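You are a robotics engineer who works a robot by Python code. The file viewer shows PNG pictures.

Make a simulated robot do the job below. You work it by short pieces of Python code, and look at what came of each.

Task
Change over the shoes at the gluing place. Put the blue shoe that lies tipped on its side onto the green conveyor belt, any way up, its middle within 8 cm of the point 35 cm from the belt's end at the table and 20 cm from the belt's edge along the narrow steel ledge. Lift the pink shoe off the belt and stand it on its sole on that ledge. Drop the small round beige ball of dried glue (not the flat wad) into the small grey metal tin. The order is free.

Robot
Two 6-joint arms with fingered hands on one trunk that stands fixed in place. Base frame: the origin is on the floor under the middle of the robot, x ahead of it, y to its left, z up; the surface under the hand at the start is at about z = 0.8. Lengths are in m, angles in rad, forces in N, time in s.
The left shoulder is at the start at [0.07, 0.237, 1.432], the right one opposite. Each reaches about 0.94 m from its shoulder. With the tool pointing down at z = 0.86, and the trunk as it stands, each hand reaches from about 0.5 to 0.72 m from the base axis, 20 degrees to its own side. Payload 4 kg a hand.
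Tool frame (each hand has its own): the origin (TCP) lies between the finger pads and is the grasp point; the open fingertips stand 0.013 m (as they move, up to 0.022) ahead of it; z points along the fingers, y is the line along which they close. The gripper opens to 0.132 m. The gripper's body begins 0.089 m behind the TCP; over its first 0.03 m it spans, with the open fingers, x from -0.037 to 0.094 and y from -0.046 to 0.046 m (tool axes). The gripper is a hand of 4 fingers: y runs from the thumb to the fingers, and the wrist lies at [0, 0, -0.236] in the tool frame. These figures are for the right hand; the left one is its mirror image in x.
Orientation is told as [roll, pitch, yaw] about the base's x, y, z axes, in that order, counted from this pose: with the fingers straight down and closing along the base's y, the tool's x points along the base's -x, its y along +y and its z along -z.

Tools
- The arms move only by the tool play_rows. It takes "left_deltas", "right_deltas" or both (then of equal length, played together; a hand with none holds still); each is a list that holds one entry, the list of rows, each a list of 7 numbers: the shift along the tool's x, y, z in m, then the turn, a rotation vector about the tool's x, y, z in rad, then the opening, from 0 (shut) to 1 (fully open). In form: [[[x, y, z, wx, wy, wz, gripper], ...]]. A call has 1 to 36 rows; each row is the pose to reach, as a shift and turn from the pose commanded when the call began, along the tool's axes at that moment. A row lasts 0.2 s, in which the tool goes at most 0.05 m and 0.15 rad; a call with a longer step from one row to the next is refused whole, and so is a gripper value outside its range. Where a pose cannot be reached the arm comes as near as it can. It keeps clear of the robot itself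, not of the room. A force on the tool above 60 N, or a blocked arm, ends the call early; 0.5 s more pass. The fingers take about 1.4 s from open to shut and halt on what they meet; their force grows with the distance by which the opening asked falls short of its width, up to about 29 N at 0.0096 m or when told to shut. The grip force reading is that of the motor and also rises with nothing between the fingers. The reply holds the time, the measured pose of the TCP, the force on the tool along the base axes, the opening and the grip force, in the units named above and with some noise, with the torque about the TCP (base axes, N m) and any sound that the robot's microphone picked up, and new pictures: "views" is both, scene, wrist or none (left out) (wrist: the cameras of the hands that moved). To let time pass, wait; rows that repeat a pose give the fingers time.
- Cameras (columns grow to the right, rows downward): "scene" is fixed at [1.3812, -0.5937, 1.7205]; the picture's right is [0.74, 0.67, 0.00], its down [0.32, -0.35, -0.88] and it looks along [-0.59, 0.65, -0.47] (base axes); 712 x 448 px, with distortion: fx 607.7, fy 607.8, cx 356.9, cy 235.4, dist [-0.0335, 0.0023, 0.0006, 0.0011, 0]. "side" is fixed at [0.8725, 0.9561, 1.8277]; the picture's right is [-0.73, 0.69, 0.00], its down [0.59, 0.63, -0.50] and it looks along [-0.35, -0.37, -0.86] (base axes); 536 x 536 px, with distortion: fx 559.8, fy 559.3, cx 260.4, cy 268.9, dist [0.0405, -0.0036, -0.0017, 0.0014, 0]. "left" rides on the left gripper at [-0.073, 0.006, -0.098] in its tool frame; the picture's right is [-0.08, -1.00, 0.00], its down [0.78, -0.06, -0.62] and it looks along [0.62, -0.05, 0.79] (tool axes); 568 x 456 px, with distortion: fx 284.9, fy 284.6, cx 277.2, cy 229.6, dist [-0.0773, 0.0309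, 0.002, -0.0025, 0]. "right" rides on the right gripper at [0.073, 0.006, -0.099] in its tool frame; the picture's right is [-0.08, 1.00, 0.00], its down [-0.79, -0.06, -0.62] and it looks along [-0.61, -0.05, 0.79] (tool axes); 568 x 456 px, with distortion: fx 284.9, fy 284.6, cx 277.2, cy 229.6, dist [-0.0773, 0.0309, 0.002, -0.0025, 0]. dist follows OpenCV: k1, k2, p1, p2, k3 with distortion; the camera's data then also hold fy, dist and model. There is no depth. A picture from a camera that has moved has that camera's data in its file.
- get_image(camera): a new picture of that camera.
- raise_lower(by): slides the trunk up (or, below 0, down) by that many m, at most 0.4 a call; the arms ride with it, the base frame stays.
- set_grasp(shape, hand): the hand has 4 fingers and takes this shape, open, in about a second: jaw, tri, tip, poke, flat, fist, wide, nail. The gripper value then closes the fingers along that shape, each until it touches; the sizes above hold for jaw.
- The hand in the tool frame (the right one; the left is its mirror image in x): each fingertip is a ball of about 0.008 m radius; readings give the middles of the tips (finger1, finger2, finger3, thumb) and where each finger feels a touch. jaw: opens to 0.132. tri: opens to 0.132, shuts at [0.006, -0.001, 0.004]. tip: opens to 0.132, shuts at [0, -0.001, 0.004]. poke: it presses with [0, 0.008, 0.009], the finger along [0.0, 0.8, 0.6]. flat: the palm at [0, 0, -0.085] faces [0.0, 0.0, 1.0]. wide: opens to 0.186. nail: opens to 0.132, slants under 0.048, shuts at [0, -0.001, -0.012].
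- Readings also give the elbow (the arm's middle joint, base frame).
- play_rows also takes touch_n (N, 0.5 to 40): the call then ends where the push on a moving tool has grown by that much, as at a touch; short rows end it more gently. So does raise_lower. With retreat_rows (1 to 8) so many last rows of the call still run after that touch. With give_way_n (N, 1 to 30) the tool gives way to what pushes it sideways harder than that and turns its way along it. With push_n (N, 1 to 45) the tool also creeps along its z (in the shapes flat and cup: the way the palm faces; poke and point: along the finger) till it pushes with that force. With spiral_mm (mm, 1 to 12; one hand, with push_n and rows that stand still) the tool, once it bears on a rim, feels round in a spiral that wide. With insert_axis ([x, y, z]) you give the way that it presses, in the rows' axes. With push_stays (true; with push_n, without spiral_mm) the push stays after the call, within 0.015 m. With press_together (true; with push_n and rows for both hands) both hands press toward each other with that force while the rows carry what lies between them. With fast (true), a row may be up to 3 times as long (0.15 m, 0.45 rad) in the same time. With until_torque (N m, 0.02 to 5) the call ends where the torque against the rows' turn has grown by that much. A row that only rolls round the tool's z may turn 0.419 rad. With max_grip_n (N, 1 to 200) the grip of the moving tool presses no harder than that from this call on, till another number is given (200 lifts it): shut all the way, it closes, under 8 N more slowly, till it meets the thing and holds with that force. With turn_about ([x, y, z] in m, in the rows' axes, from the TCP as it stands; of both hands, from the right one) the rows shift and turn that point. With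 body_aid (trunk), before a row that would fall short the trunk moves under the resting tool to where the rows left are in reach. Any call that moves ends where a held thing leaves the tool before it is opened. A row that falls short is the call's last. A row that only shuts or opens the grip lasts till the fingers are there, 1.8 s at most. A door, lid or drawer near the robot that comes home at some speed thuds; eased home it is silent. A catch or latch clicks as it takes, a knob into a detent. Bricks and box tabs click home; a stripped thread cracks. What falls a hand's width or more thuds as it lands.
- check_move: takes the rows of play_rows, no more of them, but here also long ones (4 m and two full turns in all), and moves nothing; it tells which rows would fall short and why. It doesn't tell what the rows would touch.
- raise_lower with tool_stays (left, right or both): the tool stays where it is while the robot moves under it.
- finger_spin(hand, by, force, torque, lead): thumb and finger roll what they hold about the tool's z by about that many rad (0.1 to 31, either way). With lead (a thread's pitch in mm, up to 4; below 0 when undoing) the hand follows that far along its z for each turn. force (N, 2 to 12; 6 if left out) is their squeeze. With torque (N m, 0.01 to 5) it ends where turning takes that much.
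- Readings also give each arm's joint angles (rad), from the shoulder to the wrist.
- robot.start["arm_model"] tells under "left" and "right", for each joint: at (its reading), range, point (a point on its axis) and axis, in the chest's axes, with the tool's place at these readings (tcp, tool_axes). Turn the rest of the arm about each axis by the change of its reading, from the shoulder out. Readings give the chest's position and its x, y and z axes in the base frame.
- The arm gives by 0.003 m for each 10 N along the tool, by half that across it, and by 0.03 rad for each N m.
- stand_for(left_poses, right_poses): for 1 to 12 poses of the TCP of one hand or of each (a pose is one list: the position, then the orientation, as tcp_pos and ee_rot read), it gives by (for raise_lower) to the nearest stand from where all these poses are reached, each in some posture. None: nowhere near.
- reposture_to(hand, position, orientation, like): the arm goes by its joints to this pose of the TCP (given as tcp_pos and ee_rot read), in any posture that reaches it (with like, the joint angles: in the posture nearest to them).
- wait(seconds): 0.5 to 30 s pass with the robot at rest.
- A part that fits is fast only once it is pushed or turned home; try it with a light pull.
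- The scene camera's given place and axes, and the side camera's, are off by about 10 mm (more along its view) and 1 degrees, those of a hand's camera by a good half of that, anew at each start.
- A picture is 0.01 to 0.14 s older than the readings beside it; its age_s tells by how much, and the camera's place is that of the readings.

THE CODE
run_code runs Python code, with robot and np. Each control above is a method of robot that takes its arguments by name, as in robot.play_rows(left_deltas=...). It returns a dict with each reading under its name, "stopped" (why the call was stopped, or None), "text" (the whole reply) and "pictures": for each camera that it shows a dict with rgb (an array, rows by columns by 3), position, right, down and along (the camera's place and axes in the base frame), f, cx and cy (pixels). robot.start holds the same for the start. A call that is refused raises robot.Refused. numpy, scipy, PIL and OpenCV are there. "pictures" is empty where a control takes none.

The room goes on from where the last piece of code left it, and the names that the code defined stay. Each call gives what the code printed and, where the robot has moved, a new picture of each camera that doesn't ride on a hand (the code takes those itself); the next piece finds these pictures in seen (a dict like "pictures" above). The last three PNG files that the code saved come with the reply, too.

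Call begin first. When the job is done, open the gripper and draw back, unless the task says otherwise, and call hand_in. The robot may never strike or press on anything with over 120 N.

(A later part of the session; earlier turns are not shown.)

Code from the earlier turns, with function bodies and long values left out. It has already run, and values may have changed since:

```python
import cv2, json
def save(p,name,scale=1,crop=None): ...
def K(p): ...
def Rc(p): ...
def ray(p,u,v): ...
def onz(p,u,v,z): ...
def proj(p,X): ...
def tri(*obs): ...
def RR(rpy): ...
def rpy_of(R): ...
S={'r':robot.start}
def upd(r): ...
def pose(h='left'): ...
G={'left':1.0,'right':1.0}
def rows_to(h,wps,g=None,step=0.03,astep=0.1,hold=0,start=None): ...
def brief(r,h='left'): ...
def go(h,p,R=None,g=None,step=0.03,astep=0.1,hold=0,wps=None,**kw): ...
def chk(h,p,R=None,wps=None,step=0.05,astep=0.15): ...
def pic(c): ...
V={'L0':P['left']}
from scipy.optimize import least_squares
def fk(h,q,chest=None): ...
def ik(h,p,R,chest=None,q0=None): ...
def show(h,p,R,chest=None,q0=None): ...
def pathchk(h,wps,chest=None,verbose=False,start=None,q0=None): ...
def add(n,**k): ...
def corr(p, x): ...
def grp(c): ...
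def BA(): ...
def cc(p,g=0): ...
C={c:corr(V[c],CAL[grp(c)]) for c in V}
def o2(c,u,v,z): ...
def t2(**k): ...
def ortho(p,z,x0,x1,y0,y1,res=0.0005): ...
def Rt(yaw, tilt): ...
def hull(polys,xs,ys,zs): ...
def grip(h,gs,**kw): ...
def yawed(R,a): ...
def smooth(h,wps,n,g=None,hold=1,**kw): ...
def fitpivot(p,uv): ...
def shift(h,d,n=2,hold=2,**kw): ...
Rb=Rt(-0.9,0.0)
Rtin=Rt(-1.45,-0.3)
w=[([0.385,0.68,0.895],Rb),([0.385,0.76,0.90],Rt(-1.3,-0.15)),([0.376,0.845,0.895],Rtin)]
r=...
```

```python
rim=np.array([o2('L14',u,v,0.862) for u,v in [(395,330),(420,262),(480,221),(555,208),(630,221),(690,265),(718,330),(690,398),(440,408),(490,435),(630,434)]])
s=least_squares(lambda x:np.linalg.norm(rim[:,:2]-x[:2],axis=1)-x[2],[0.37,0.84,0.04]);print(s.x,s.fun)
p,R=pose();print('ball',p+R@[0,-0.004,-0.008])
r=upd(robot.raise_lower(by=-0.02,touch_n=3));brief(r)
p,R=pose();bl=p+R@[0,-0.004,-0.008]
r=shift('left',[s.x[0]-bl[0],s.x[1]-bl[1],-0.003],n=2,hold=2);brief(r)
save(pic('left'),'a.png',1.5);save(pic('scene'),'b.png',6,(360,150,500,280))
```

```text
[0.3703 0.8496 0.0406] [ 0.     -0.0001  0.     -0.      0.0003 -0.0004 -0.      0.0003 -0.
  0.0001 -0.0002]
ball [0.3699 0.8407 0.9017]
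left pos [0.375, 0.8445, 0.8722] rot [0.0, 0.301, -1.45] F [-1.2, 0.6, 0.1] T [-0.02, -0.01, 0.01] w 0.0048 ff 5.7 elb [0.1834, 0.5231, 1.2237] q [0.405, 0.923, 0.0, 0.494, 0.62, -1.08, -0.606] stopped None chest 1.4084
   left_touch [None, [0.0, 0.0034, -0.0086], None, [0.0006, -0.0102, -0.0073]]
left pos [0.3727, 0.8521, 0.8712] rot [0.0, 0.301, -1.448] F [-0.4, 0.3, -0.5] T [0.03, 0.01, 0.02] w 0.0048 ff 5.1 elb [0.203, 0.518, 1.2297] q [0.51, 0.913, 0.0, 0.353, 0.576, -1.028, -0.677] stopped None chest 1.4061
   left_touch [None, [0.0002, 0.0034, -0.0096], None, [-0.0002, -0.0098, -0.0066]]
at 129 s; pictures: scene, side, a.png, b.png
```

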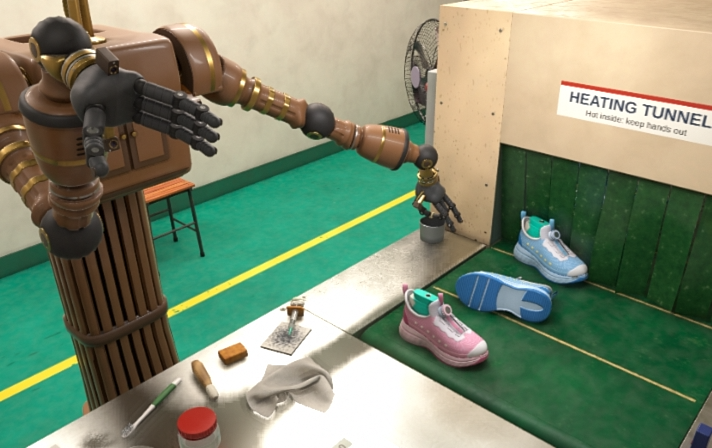

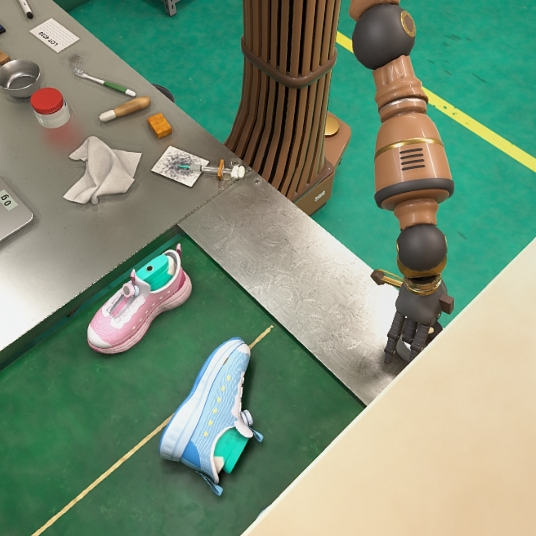

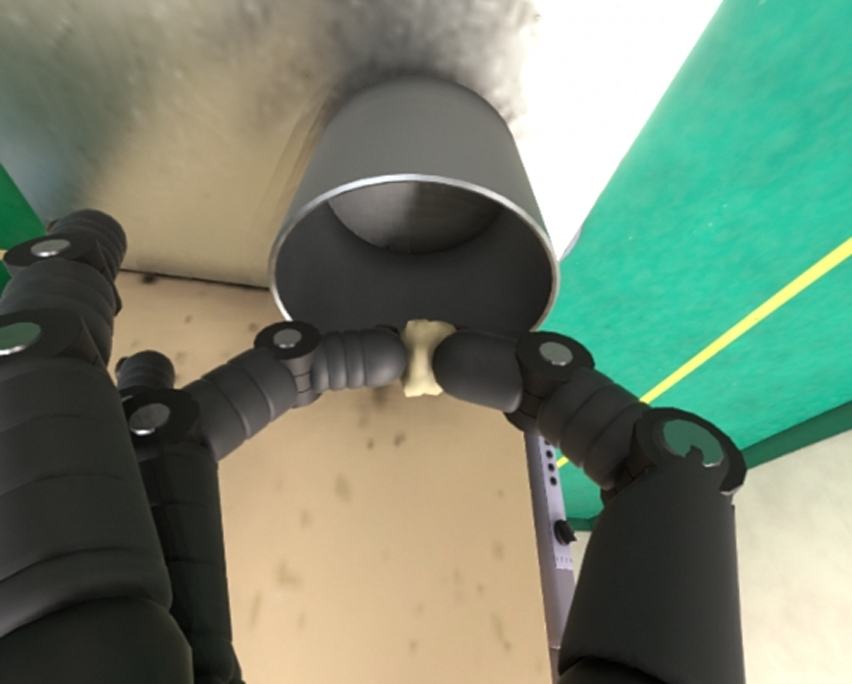

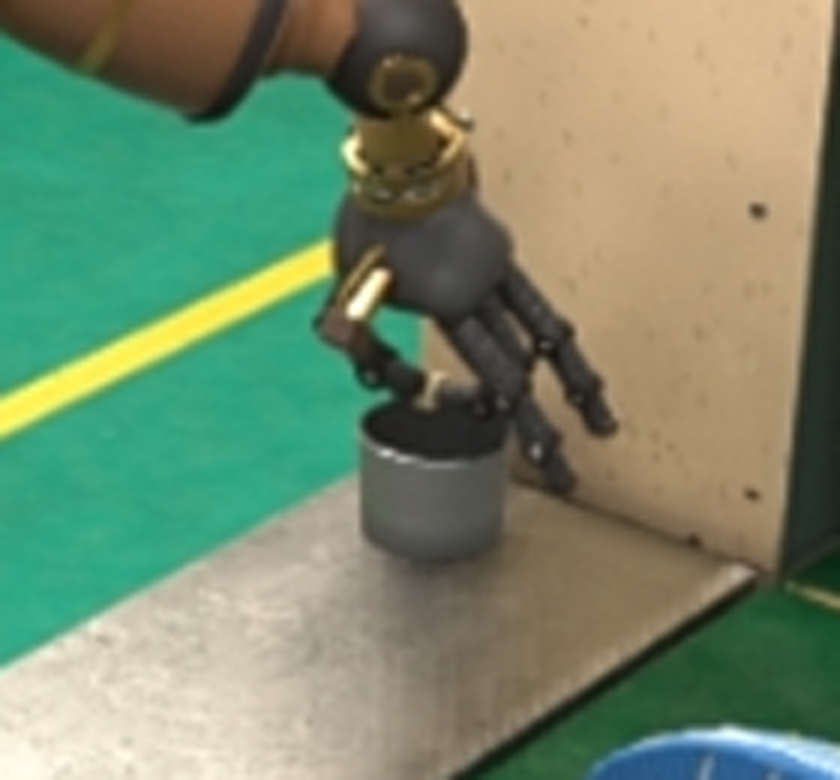

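```python
r=grip('left',[0.12,0.2,0.26,0.26,0.26]);print([l for l in r['text'].split('\n') if not l.startswith(('left_','right_'))])
a=pic('left')
w=[([0.375,0.83,0.93],Rtin),([0.38,0.78,0.97],Rt(-1.45,0.0))]
pathchk('left',w)
r=smooth('left',w,14,hold=2)
V['L15']=pic('left');C['L15']=cc(V['L15'])
save(a,'a.png',1.5);save(V['L15'],'b.png',2);save(pic('side'),'c.png',6,(360,280,480,400))
```

```text
left pos [0.373, 0.8519, 0.8708] rot [0.0, 0.301, -1.45] F [0.5, 1.3, 0.2] T [0.02, 0.0, -0.01] w 0.031 ff 0.0 elb [0.203, 0.518, 1.2297] q [0.508, 0.913, 0.0, 0.354, 0.576, -1.03, -0.677] stopped None chest 1.4061
[[-0.0224, 0.1019, -0.0123], [0.0003, 0.0254, -0.0096], [0.0238, 0.102, -0.0124], [-0.0003, -0.0276, -0.0122]]
['clock: 131.3', "left joints allow a turn about the tool's z of: [2.269, -3.665]", 'trunk travel left (down, up): [-0.889, 0.051]', 'chest position: [0.0007, 0.0001, 1.4061]', 'chest axes: [[1.0, 0.0, -0.0003], [0.0, 1.0, -0.0001], [0.0003, 0.0001, 1.0]]']
  [0.375 0.83  0.93 ] q [ 0.15  1.06  0.    0.88  0.8  -1.24 -0.41] worst 0.0000 minmargin 0.46 elbow [0.126 0.549 1.238] wrist [0.383 0.761 1.156]
  [0.38 0.78 0.97] q [ 0.14  1.15  0.    0.9   1.16 -1.43 -0.49] worst 0.0000 minmargin 0.46 elbow [0.12  0.564 1.267] wrist [0.38  0.78  1.206]
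left pos [0.3813, 0.7805, 0.9692] rot [0.003, 0.004, -1.45] F [-0.6, 0.6, -0.4] T [0.04, 0.01, 0.02] w 0.031 ff 0.0 elb [0.1192, 0.5616, 1.2706] q [0.122, 1.159, 0.0, 0.911, 1.166, -1.421, -0.483] stopped None chest 1.4056
at 135 s; pictures: scene, side, a.png, b.png, c.png
```

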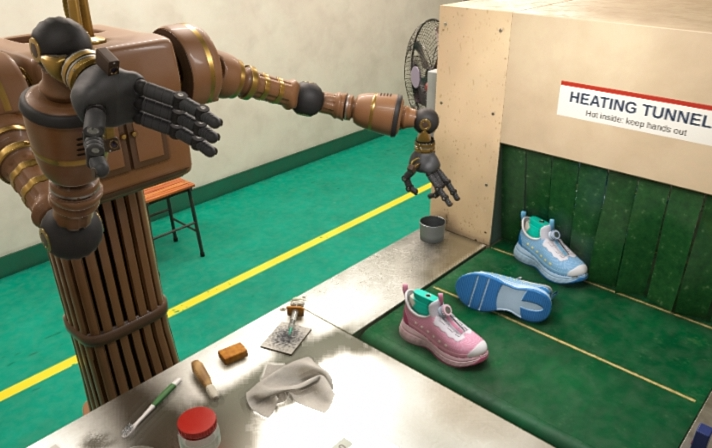

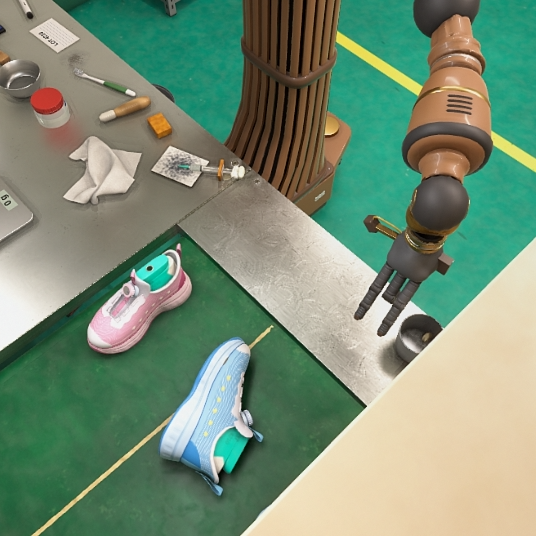

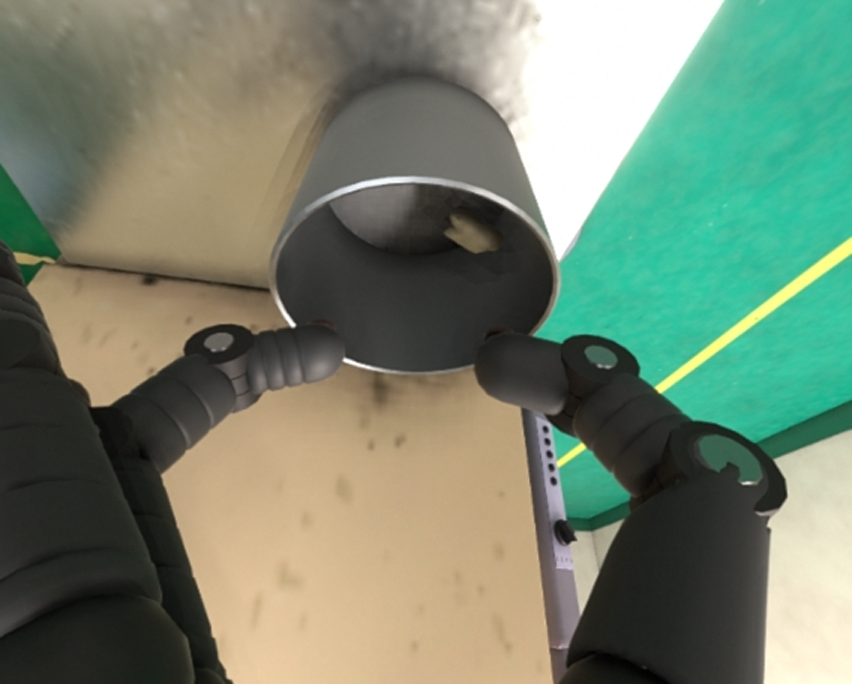

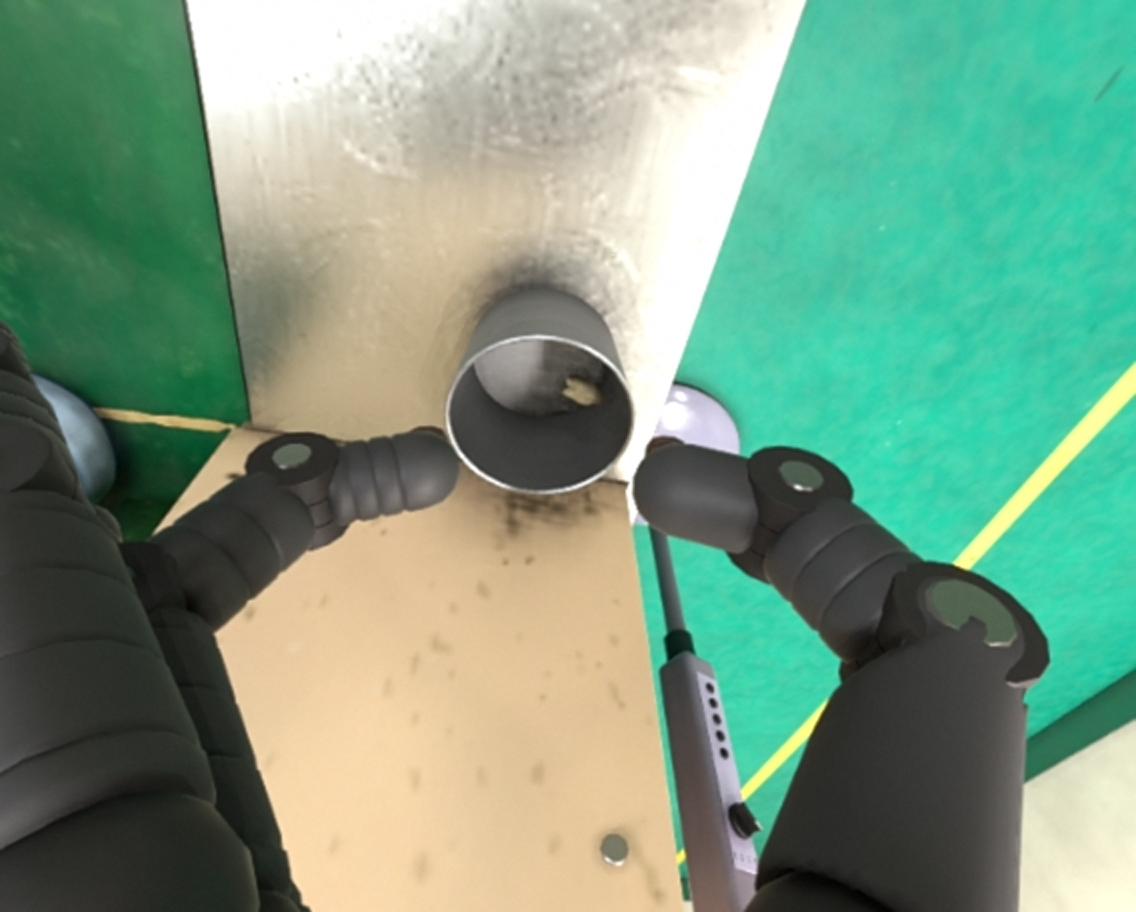

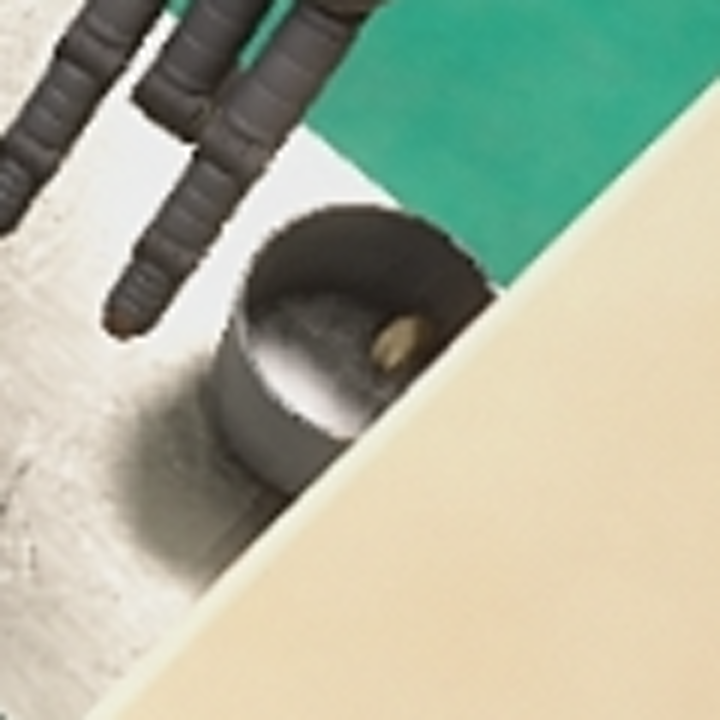

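```python
r=smooth('left',[([0.46,0.62,1.02],Rt(-1.0,0.1))],12,hold=0)
r=upd(robot.set_grasp(shape='jaw',hand='left'));G['left']=1.0
Rk=Rt(0.0,0.28); pk=np.array([0.692,0.4225,0.862])
w=[([0.56,0.5,1.04],Rt(-0.3,0.25)),(pk-0.13*Rk[:,2],Rk)]
q=pathchk('left',w+[(pk,Rk),(pk+[0,0,0.05],Rk),([0.58,0.46,0.915],Rk),([0.48,0.53,0.915],Rt(-1.0,0.28)),([0.415,0.56,0.915],Rt(-1.57,0.28)),([0.415,0.56,0.865],Rt(-1.57,0.28))])
r=smooth('left',w,20,hold=2,max_grip_n=200)
V['L16']=pic('left');C['L16']=cc(V['L16'])
im=cv2.resize(V['L16']['rgb'],None,fx=2,fy=2,interpolation=cv2.INTER_CUBIC)
for t in [[-0.023,0.074,0.005],[0,0.074,0.005],[0.023,0.074,0.005],[0,-0.076,0.004],[0,0,0],[-0.023,0.041,0.005],[0,0.041,0.005],[0.023,0.041,0.005],[0,-0.043,0.004]]:
    u=proj(C['L16'],pk+Rk@t)[0]*2+.5;cv2.circle(im,tuple(int(x) for x in u),6,(0,0,255),2)
save(im,'a.png')
save(ortho(C['L16'],0.82,0.55,0.87,0.33,0.52,res=0.0004),'b.png')
```

```text
left pos [0.4603, 0.6181, 1.0233] rot [-0.003, -0.105, -1.002] F [-0.2, 0.5, -0.5] T [0.01, 0.0, 0.0] w 0.031 ff 0.0 elb [0.1134, 0.5636, 1.2663] q [0.073, 1.159, 0.0, 1.426, 1.248, -1.545, 0.436] stopped None chest 1.4056
  [0.56 0.5  1.04] q [ 0.3   0.82  0.    1.59  0.9  -1.65  1.3 ] worst 0.0000 minmargin 0.36 elbow [0.173 0.499 1.182] wrist [0.504 0.517 1.269]
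  [0.6561 0.4225 0.9869] q [ 0.52  0.41  0.    1.35  0.4  -1.61  1.48] worst 0.0000 minmargin 0.34 elbow [0.259 0.38  1.136] wrist [0.591 0.422 1.214]
  [0.692  0.4225 0.862 ] q [ 0.64  0.31  0.    0.82  0.31 -1.21  1.35] worst 0.0000 minmargin 0.34 elbow [0.298 0.345 1.15 ] wrist [0.627 0.422 1.089]
  [0.692  0.4225 0.912 ] q [ 0.62  0.33  0.    0.99  0.32 -1.36  1.39] worst 0.0000 minmargin 0.34 elbow [0.291 0.353 1.147] wrist [0.627 0.422 1.139]
  [0.58  0.46  0.915] q [ 0.25  0.55  0.    1.46  0.55 -1.44  1.51] worst 0.0000 minmargin 0.34 elbow [0.174 0.424 1.117] wrist [0.515 0.46  1.142]
  [0.48  0.53  0.915] q [ 0.05  0.89  0.    1.4   1.15 -1.39  0.41] worst 0.0000 minmargin 0.34 elbow [0.111 0.516 1.183] wrist [0.445 0.585 1.142]
  [0.415 0.56  0.915] q [-0.05  1.01  0.    1.36  1.31 -1.46 -0.21] worst 0.0000 minmargin 0.34 elbow [0.091 0.54  1.213] wrist [0.415 0.625 1.142]
  [0.415 0.56  0.865] q [ 0.01  0.89  0.    1.23  1.19 -1.45 -0.31] worst 0.0000 minmargin 0.34 elbow [0.102 0.515 1.18 ] wrist [0.415 0.625 1.092]
left pos [0.6563, 0.4248, 0.9855] rot [0.002, -0.279, 0.002] F [-0.1, 0.0, -0.1] T [-0.02, -0.03, 0.03] w 0.1318 ff 0.1 elb [0.2547, 0.38, 1.1354] q [0.511, 0.415, 0.0, 1.351, 0.403, -1.6, 1.484] stopped None chest 1.4056
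at 143 s; pictures: scene, side, a.png, b.png
```

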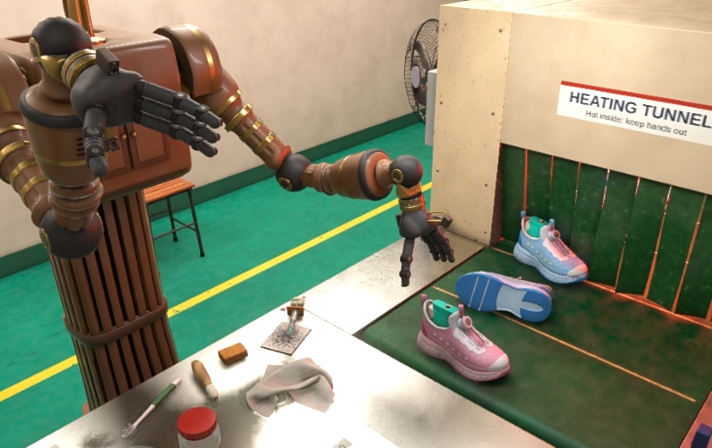

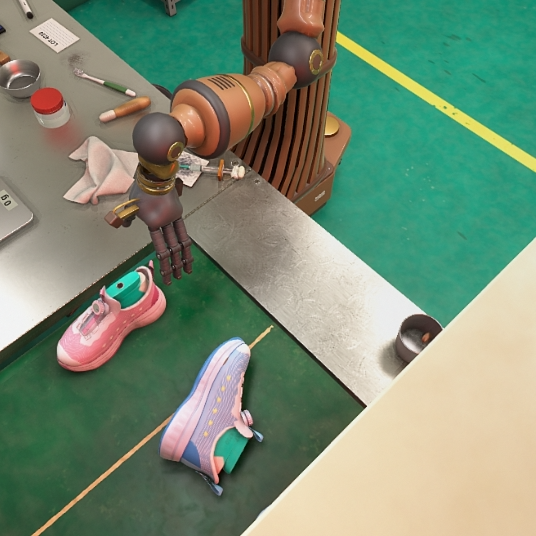

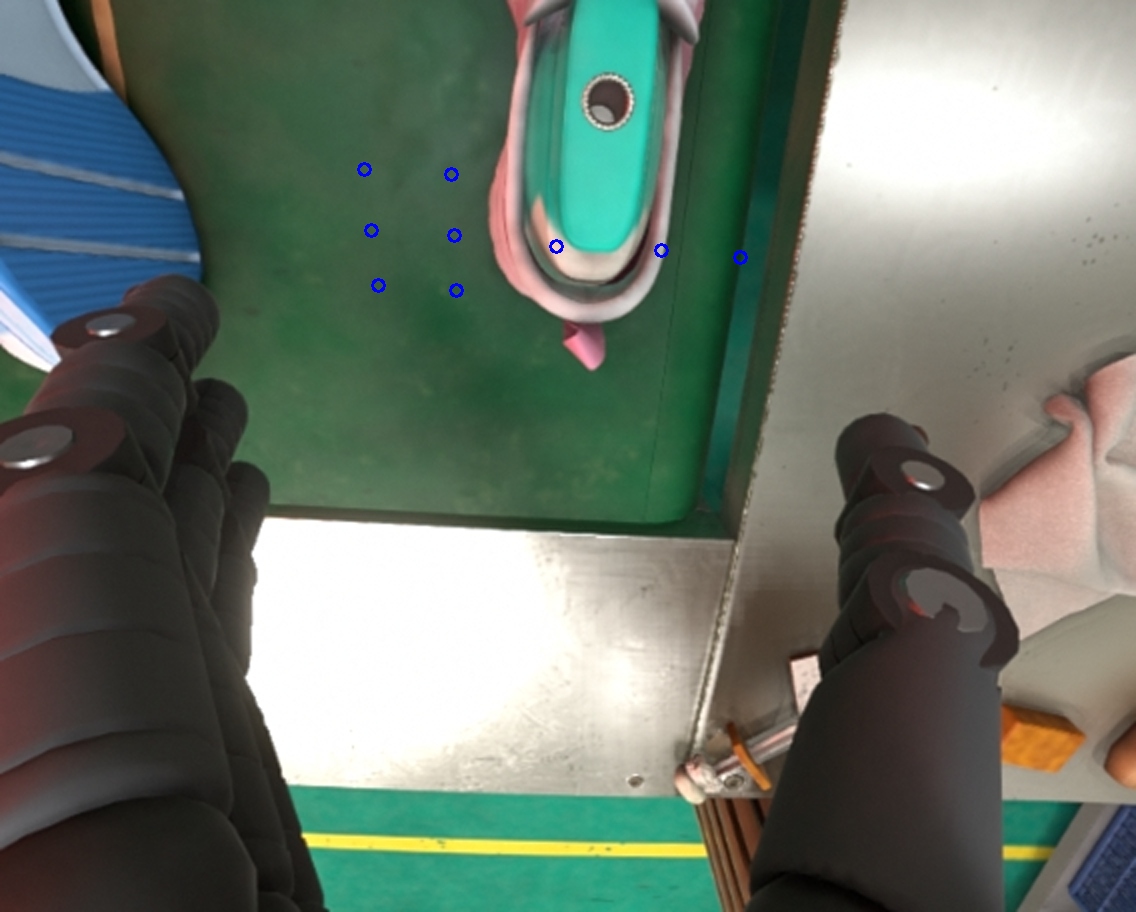

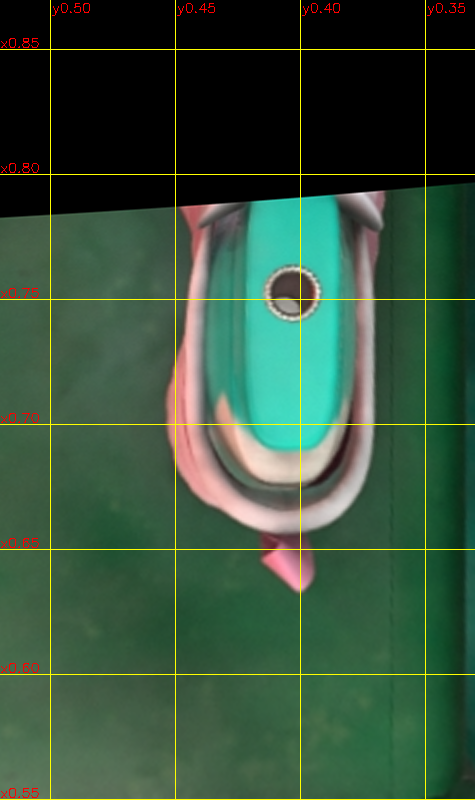

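```python
s1=pic('side')
r=upd(robot.wait(seconds=2))
s2=pic('side')
r=smooth('left',[([0.76,0.42,1.04],Rt(0,0.55))],10,hold=3)
V['L17']=pic('left');C['L17']=cc(V['L17']);C['sd17']=cc(pic('side'),2);C['sc17']=cc(pic('scene'),1)
save(V['L17'],'a.png',2)
save(np.hstack([s1['rgb'][240:400,30:200],s2['rgb'][240:400,30:200]]),'b.png',3)
save(ortho(C['L17'],0.82,0.6,0.95,0.31,0.52,res=0.0004),'c.png')
```

```text
left pos [0.7602, 0.4196, 1.0395] rot [0.0, -0.547, 0.004] F [1.4, 0.0, 0.2] T [0.01, -0.03, -0.06] w 0.1318 ff 0.1 elb [0.3091, 0.3634, 1.1664] q [0.688, 0.354, 0.0, 1.169, 0.358, -1.337, 1.436] stopped None chest 1.4056
at 148 s; pictures: scene, side, a.png, b.png, c.png
```

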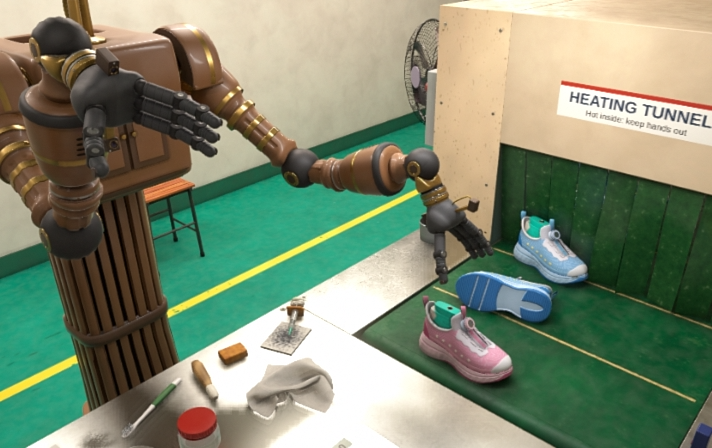

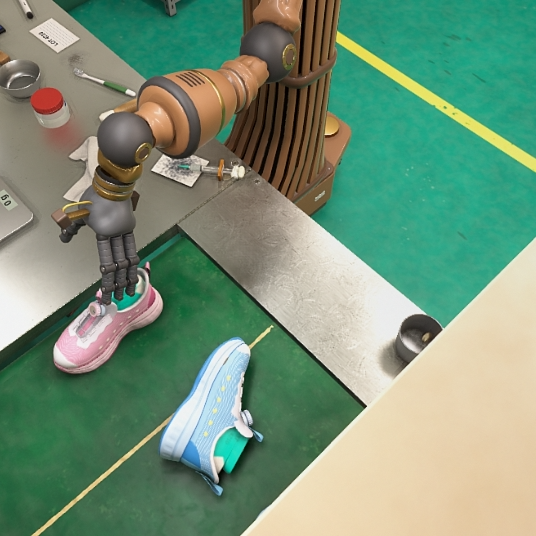

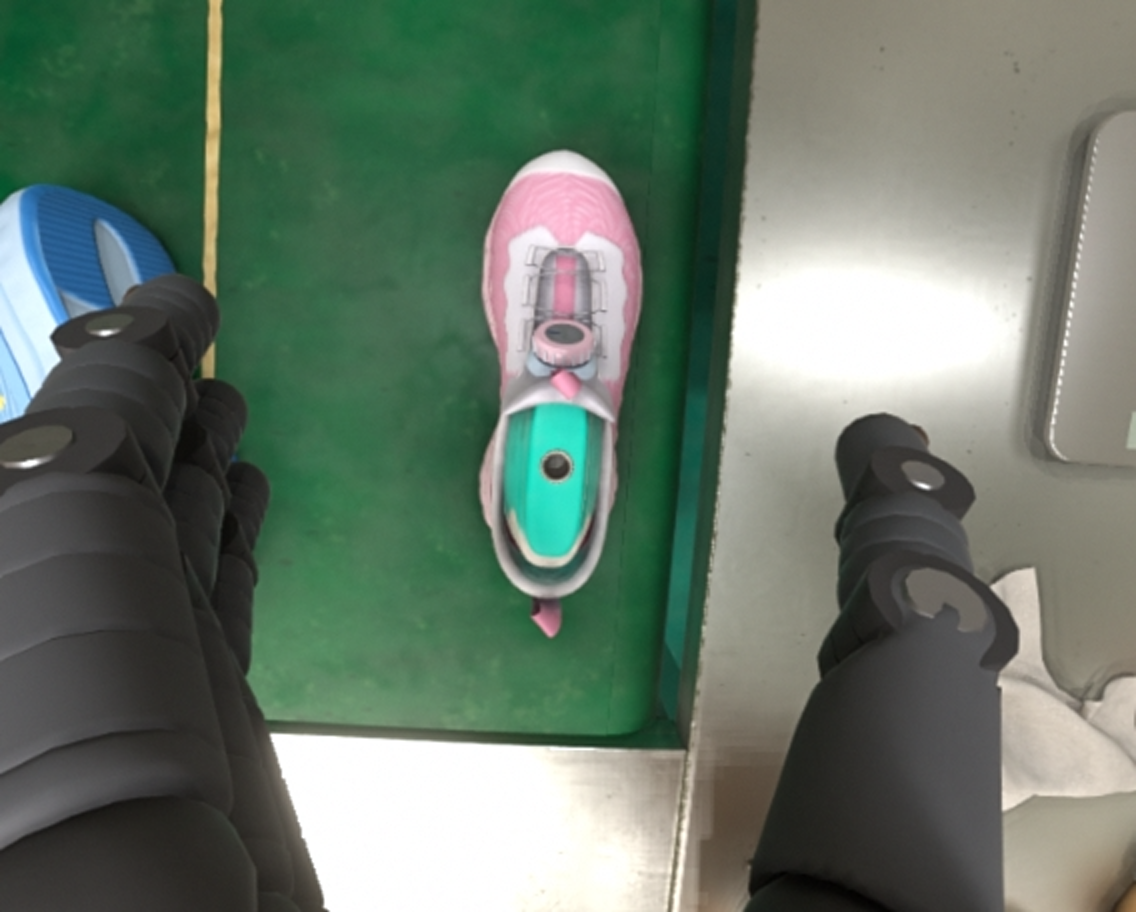

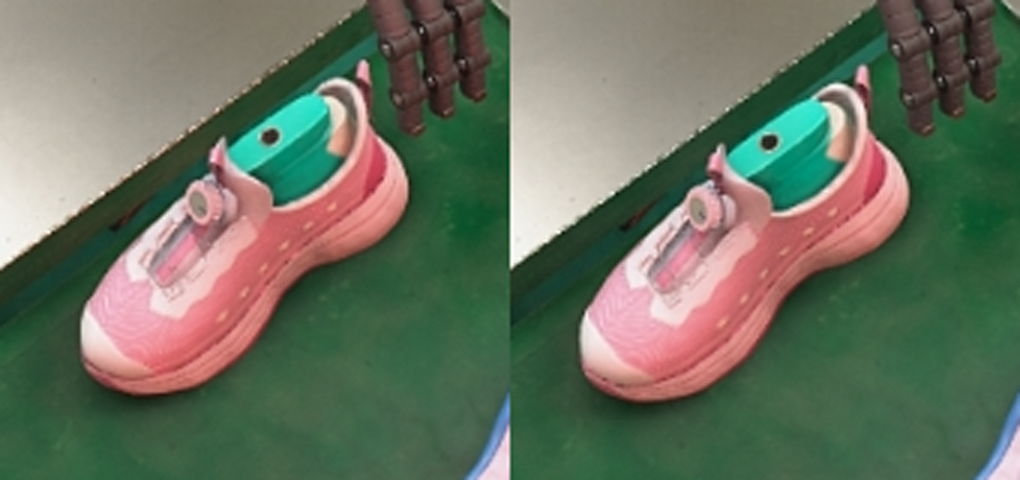

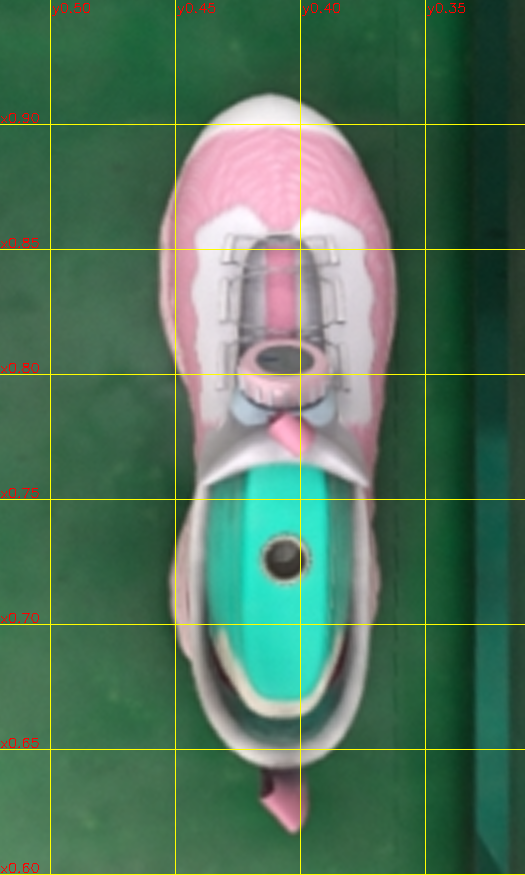

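```python
def hole(p,guess,rad=12):
    u,v=proj(p,guess)[0];u=int(u);v=int(v)
    g=p['rgb'][v-rad:v+rad+1,u-rad:u+rad+1].astype(float)[...,1]
    m=g<100;yy,xx=np.nonzero(m)
    return onz(p,u-rad+xx.mean(),v-rad+yy.mean(),0.9252),m.sum()
h0=o2('L17',556,466,0.9252);print(h0)
for i in range(4):
    upd(robot.wait(seconds=1.5)); print(S['r']['clock'],hole(cc(pic('left')),h0))
```

```text
[0.7401 0.4107 0.9252]
149.3 (array([0.7396, 0.4107, 0.9252]), np.int64(111))
150.8 (array([0.7392, 0.4108, 0.9252]), np.int64(89))
152.3 (array([0.7396, 0.4107, 0.9252]), np.int64(114))
153.8 (array([0.7396, 0.4107, 0.9252]), np.int64(106))
at 154 s; pictures: scene, side
```

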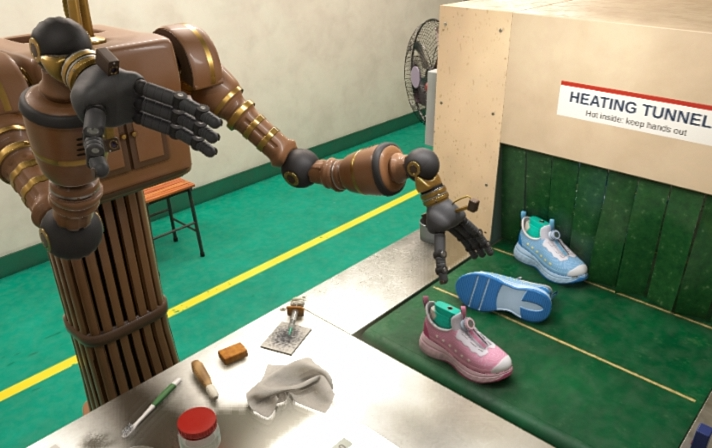

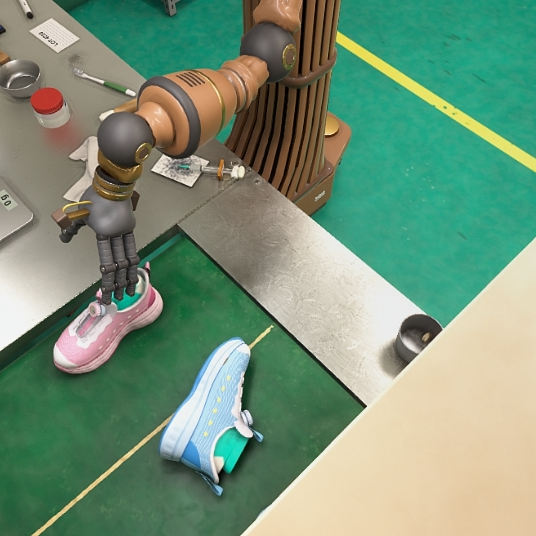

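```python
Rk=Rt(0.02,0.3); pk=np.array([0.761,0.4095,0.862])
pre=pk-0.12*Rk[:,2]
for cz in [1.30]:
    q=pathchk('left',[(pre,Rk),(pk,Rk),(pk+[0,0,0.05],Rk),([0.58,0.45,0.915],Rk),([0.49,0.52,0.915],Rt(-1.0,0.3)),([0.42,0.56,0.915],Rt(-1.57,0.3)),([0.42,0.56,0.865],Rt(-1.57,0.3))],chest=cz)
r=smooth('left',[(pre+[0,0,0.105],Rt(0.02,0.4))],8,hold=0)
r=upd(robot.raise_lower(by=-0.105));brief(r)
r=smooth('left',[(pre,Rk)],5,hold=2)
V['L18']=pic('left');C['L18']=cc(V['L18']);print(hole(C['L18'],h0,16))
im=cv2.resize(V['L18']['rgb'],None,fx=2,fy=2,interpolation=cv2.INTER_CUBIC)
for t in [[-0.023,0.074,0.005],[0,0.074,0.005],[0.023,0.074,0.005],[0,-0.076,0.004],[0,0,0],[-0.023,0.041,0.005],[0,0.041,0.005],[0.023,0.041,0.005],[0,-0.043,0.004]]:
    u=proj(C['L18'],pk+Rk@t)[0]*2+.5;cv2.circle(im,tuple(int(x) for x in u),6,(0,0,255),2)
save(im,'a.png')
```

```text
[0.7255 0.4088 0.9766] q [ 0.81  0.33  0.    1.17  0.29 -1.7   1.46] worst 0.0000 minmargin 0.31 elbow [0.336 0.354 1.089] wrist [0.656 0.407 1.202]
  [0.761  0.4095 0.862 ] q [ 0.89  0.27  0.    0.7   0.23 -1.31  1.38] worst 0.0000 minmargin 0.31 elbow [0.357 0.333 1.107] wrist [0.691 0.408 1.088]
  [0.761  0.4095 0.912 ] q [ 0.89  0.28  0.    0.84  0.23 -1.45  1.4 ] worst 0.0000 minmargin 0.31 elbow [0.357 0.337 1.109] wrist [0.691 0.408 1.138]
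  [0.58  0.45  0.915] q [ 0.3   0.64  0.    1.68  0.64 -1.66  1.65] worst 0.0000 minmargin 0.31 elbow [0.184 0.452 1.036] wrist [0.51  0.449 1.141]
  [0.49  0.52  0.915] q [ 0.06  1.08  0.    1.58  1.34 -1.47  0.57] worst 0.0000 minmargin 0.31 elbow [0.11  0.553 1.135] wrist [0.452 0.579 1.141]
  [0.42  0.56  0.915] q [-0.16  1.31  0.    1.52  1.62 -1.42 -0.1 ] worst 0.0000 minmargin 0.31 elbow [0.086 0.583 1.205] wrist [0.42  0.63  1.141]
  [0.42  0.56  0.865] q [-0.08  1.14  0.    1.44  1.45 -1.48 -0.15] worst 0.0000 minmargin 0.31 elbow [0.089 0.562 1.149] wrist [0.42  0.63  1.091]
left pos [0.724, 0.4085, 1.0816] rot [-0.004, -0.408, 0.019] F [-0.5, 0.7, 0.0] T [0.0, 0.01, -0.01] w 0.1318 ff 0.0 elb [0.3139, 0.3659, 1.1766] q [0.716, 0.365, 0.0, 1.299, 0.344, -1.62, 1.492] stopped None chest 1.4056
left pos [0.7249, 0.4095, 0.9775] rot [-0.007, -0.409, 0.018] F [0.1, -0.8, 0.4] T [-0.02, -0.05, 0.03] w 0.1318 ff 0.0 elb [0.3119, 0.365, 1.0699] q [0.717, 0.363, 0.0, 1.297, 0.344, -1.62, 1.492] stopped None chest 1.3026
left pos [0.726, 0.4089, 0.9763] rot [0.002, -0.299, 0.018] F [0.3, 0.3, 0.0] T [-0.01, 0.02, 0.01] w 0.1318 ff 0.1 elb [0.3358, 0.3533, 1.0936] q [0.808, 0.333, 0.0, 1.169, 0.286, -1.696, 1.457] stopped None chest 1.3026
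(array([0.7402, 0.4106, 0.9252]), np.int64(192))
at 159 s; pictures: scene, side, a.png
```

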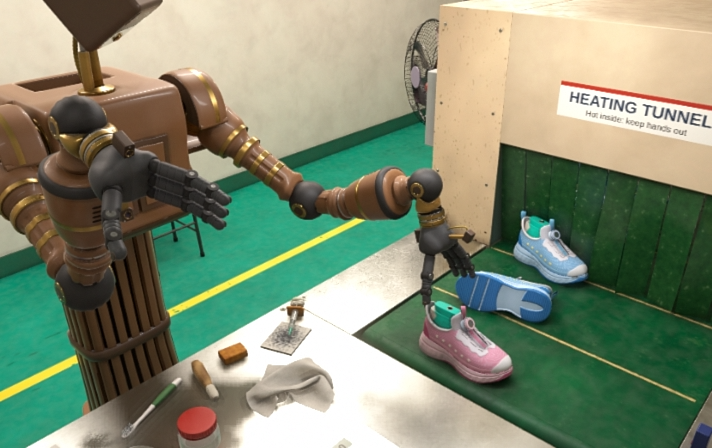

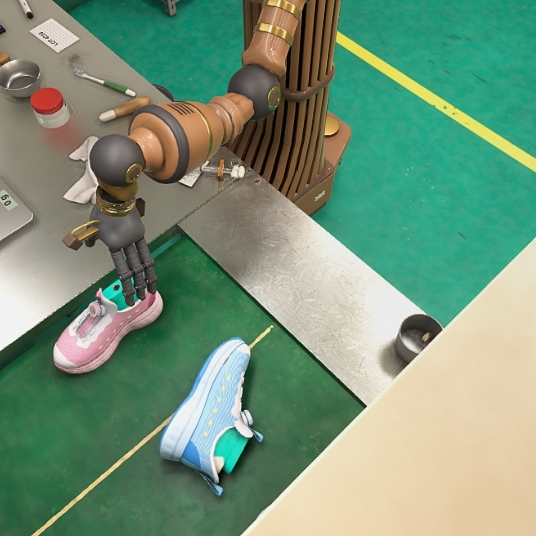

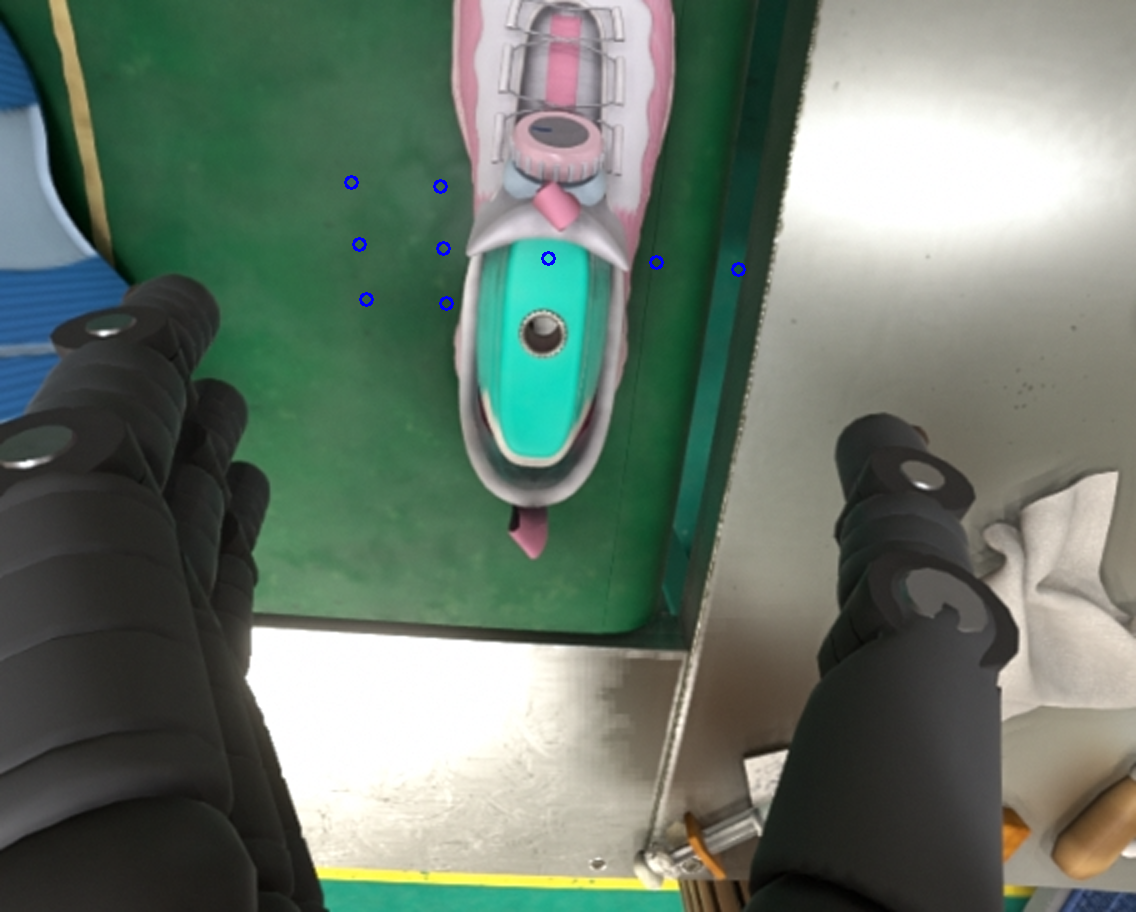

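```python
pk=np.array([0.770,0.4105,0.86])
r=go('left',pk,Rk,step=0.01,hold=1,touch_n=4)
save(pic('left'),'a.png',1.5);save(pic('scene'),'b.png',4,(380,220,560,400))
```

```text
left pos [0.7707, 0.4091, 0.8604] rot [0.002, -0.299, 0.018] F [0.3, -0.5, 0.1] T [0.0, 0.01, -0.01] w 0.1318 ff 0.0 elb [0.3674, 0.331, 1.1232] q [0.939, 0.264, 0.0, 0.595, 0.215, -1.258, 1.361] stopped None chest 1.3026
at 165 s; pictures: scene, side, a.png, b.png
```

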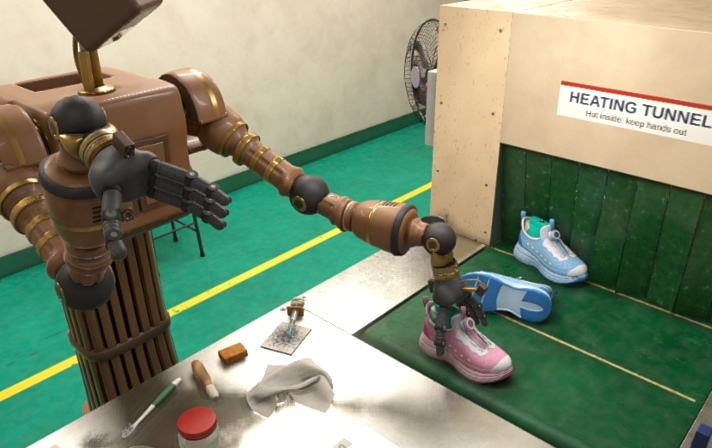

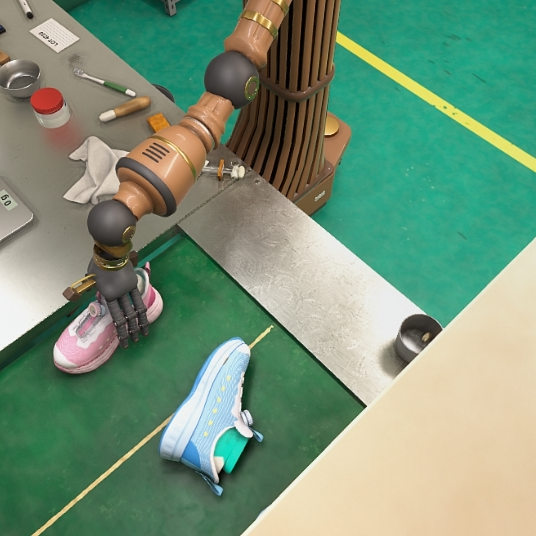

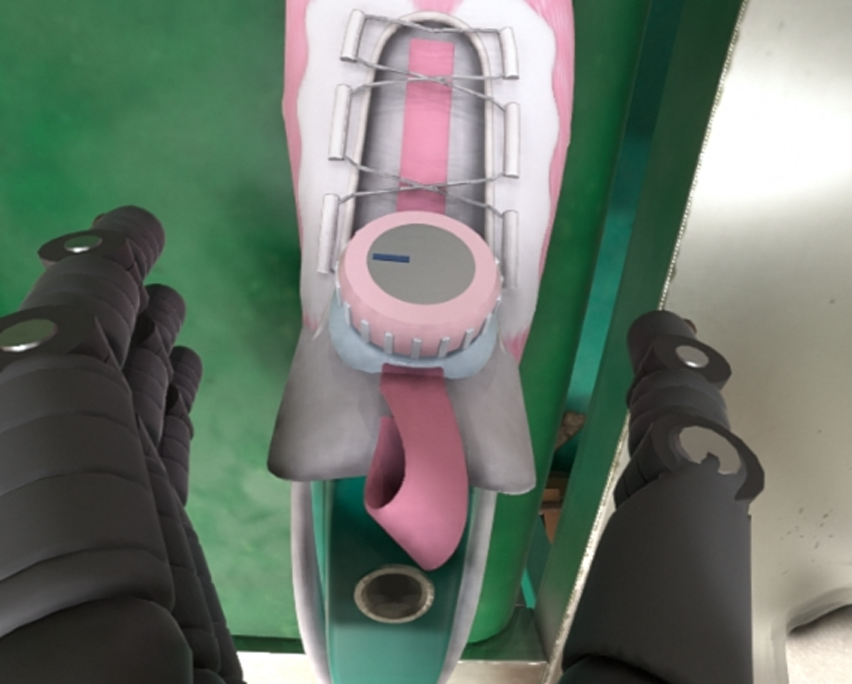

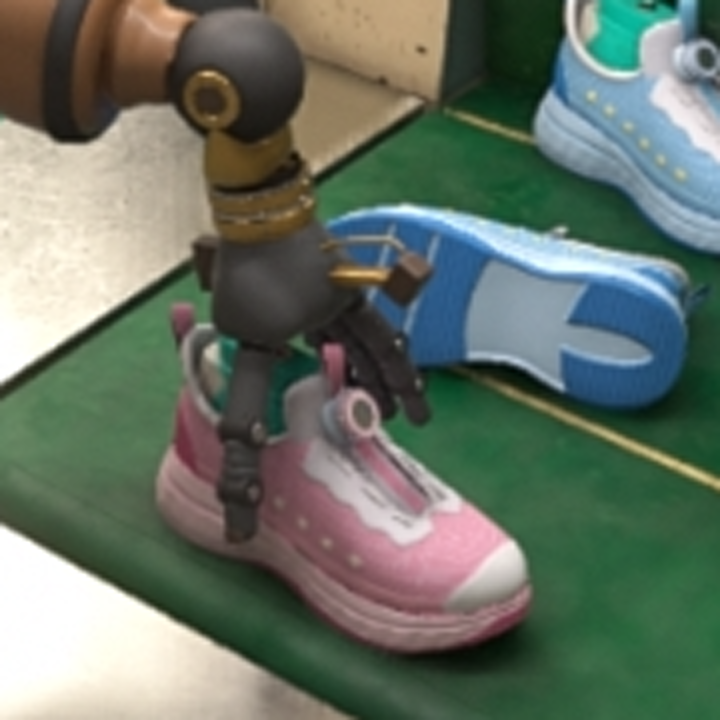

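```python
r=shift('left',[0,0.001,-0.005],n=3,hold=1,touch_n=3);brief(r)
r=grip('left',list(np.linspace(0.9,0.4,8))+[0.2,0,0],max_grip_n=200)
pK,RK=pose();im0=pic('left')
r=go('left',pK+[0,0,0.022],RK,step=0.006,hold=3);print(r.get('left_mean force'),r['left_fingertips'])
im1=pic('left')
save(np.hstack([im0['rgb'],im1['rgb']]),'a.png',1.2);save(pic('scene'),'b.png',4,(380,220,560,400))
```

```text
left pos [0.77, 0.4109, 0.8551] rot [0.002, -0.299, 0.018] F [0.0, 0.0, 0.1] T [0.04, -0.01, -0.02] w 0.1318 ff 0.1 elb [0.3689, 0.3317, 1.1251] q [0.944, 0.264, 0.0, 0.571, 0.215, -1.239, 1.356] stopped None chest 1.3026
left pos [0.7697, 0.4095, 0.8538] rot [0.002, -0.299, 0.018] F [0.1, -2.3, 0.6] T [0.01, -0.06, -0.17] w 0.0594 ff 29.1 elb [0.3678, 0.3303, 1.1259] q [0.944, 0.262, 0.0, 0.572, 0.215, -1.239, 1.358] stopped None chest 1.3026
   left_touch [[-0.0233, 0.0328, 0.0064], [0.0009, 0.0306, 0.0044], [0.0237, 0.0318, 0.0061], [0.0005, -0.0342, 0.0045]]
[[-0.0229, 0.0366, 0.005], [0.0006, 0.0358, 0.0049], [0.0234, 0.0391, 0.0048], [-0.001, -0.0406, 0.0041]]
left pos [0.7687, 0.412, 0.8755] rot [0.0, -0.296, 0.023] F [1.3, 0.2, -6.0] T [0.01, 0.02, -0.02] w 0.0595 ff 28.9 elb [0.3643, 0.3332, 1.1189] q [0.925, 0.271, 0.0, 0.674, 0.216, -1.323, 1.377] stopped None chest 1.3026
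   left_touch [[-0.0229, 0.0317, 0.0061], [0.0006, 0.031, 0.0036], [0.0244, 0.0325, 0.0058], [0.0, -0.0337, 0.0051]]
[0.01, 0.13, -7.17] [[-0.0229, 0.0366, 0.005], [0.0006, 0.0358, 0.0049], [0.0234, 0.0391, 0.0048], [-0.001, -0.0406, 0.0041]]
at 174 s; pictures: scene, side, a.png, b.png
```

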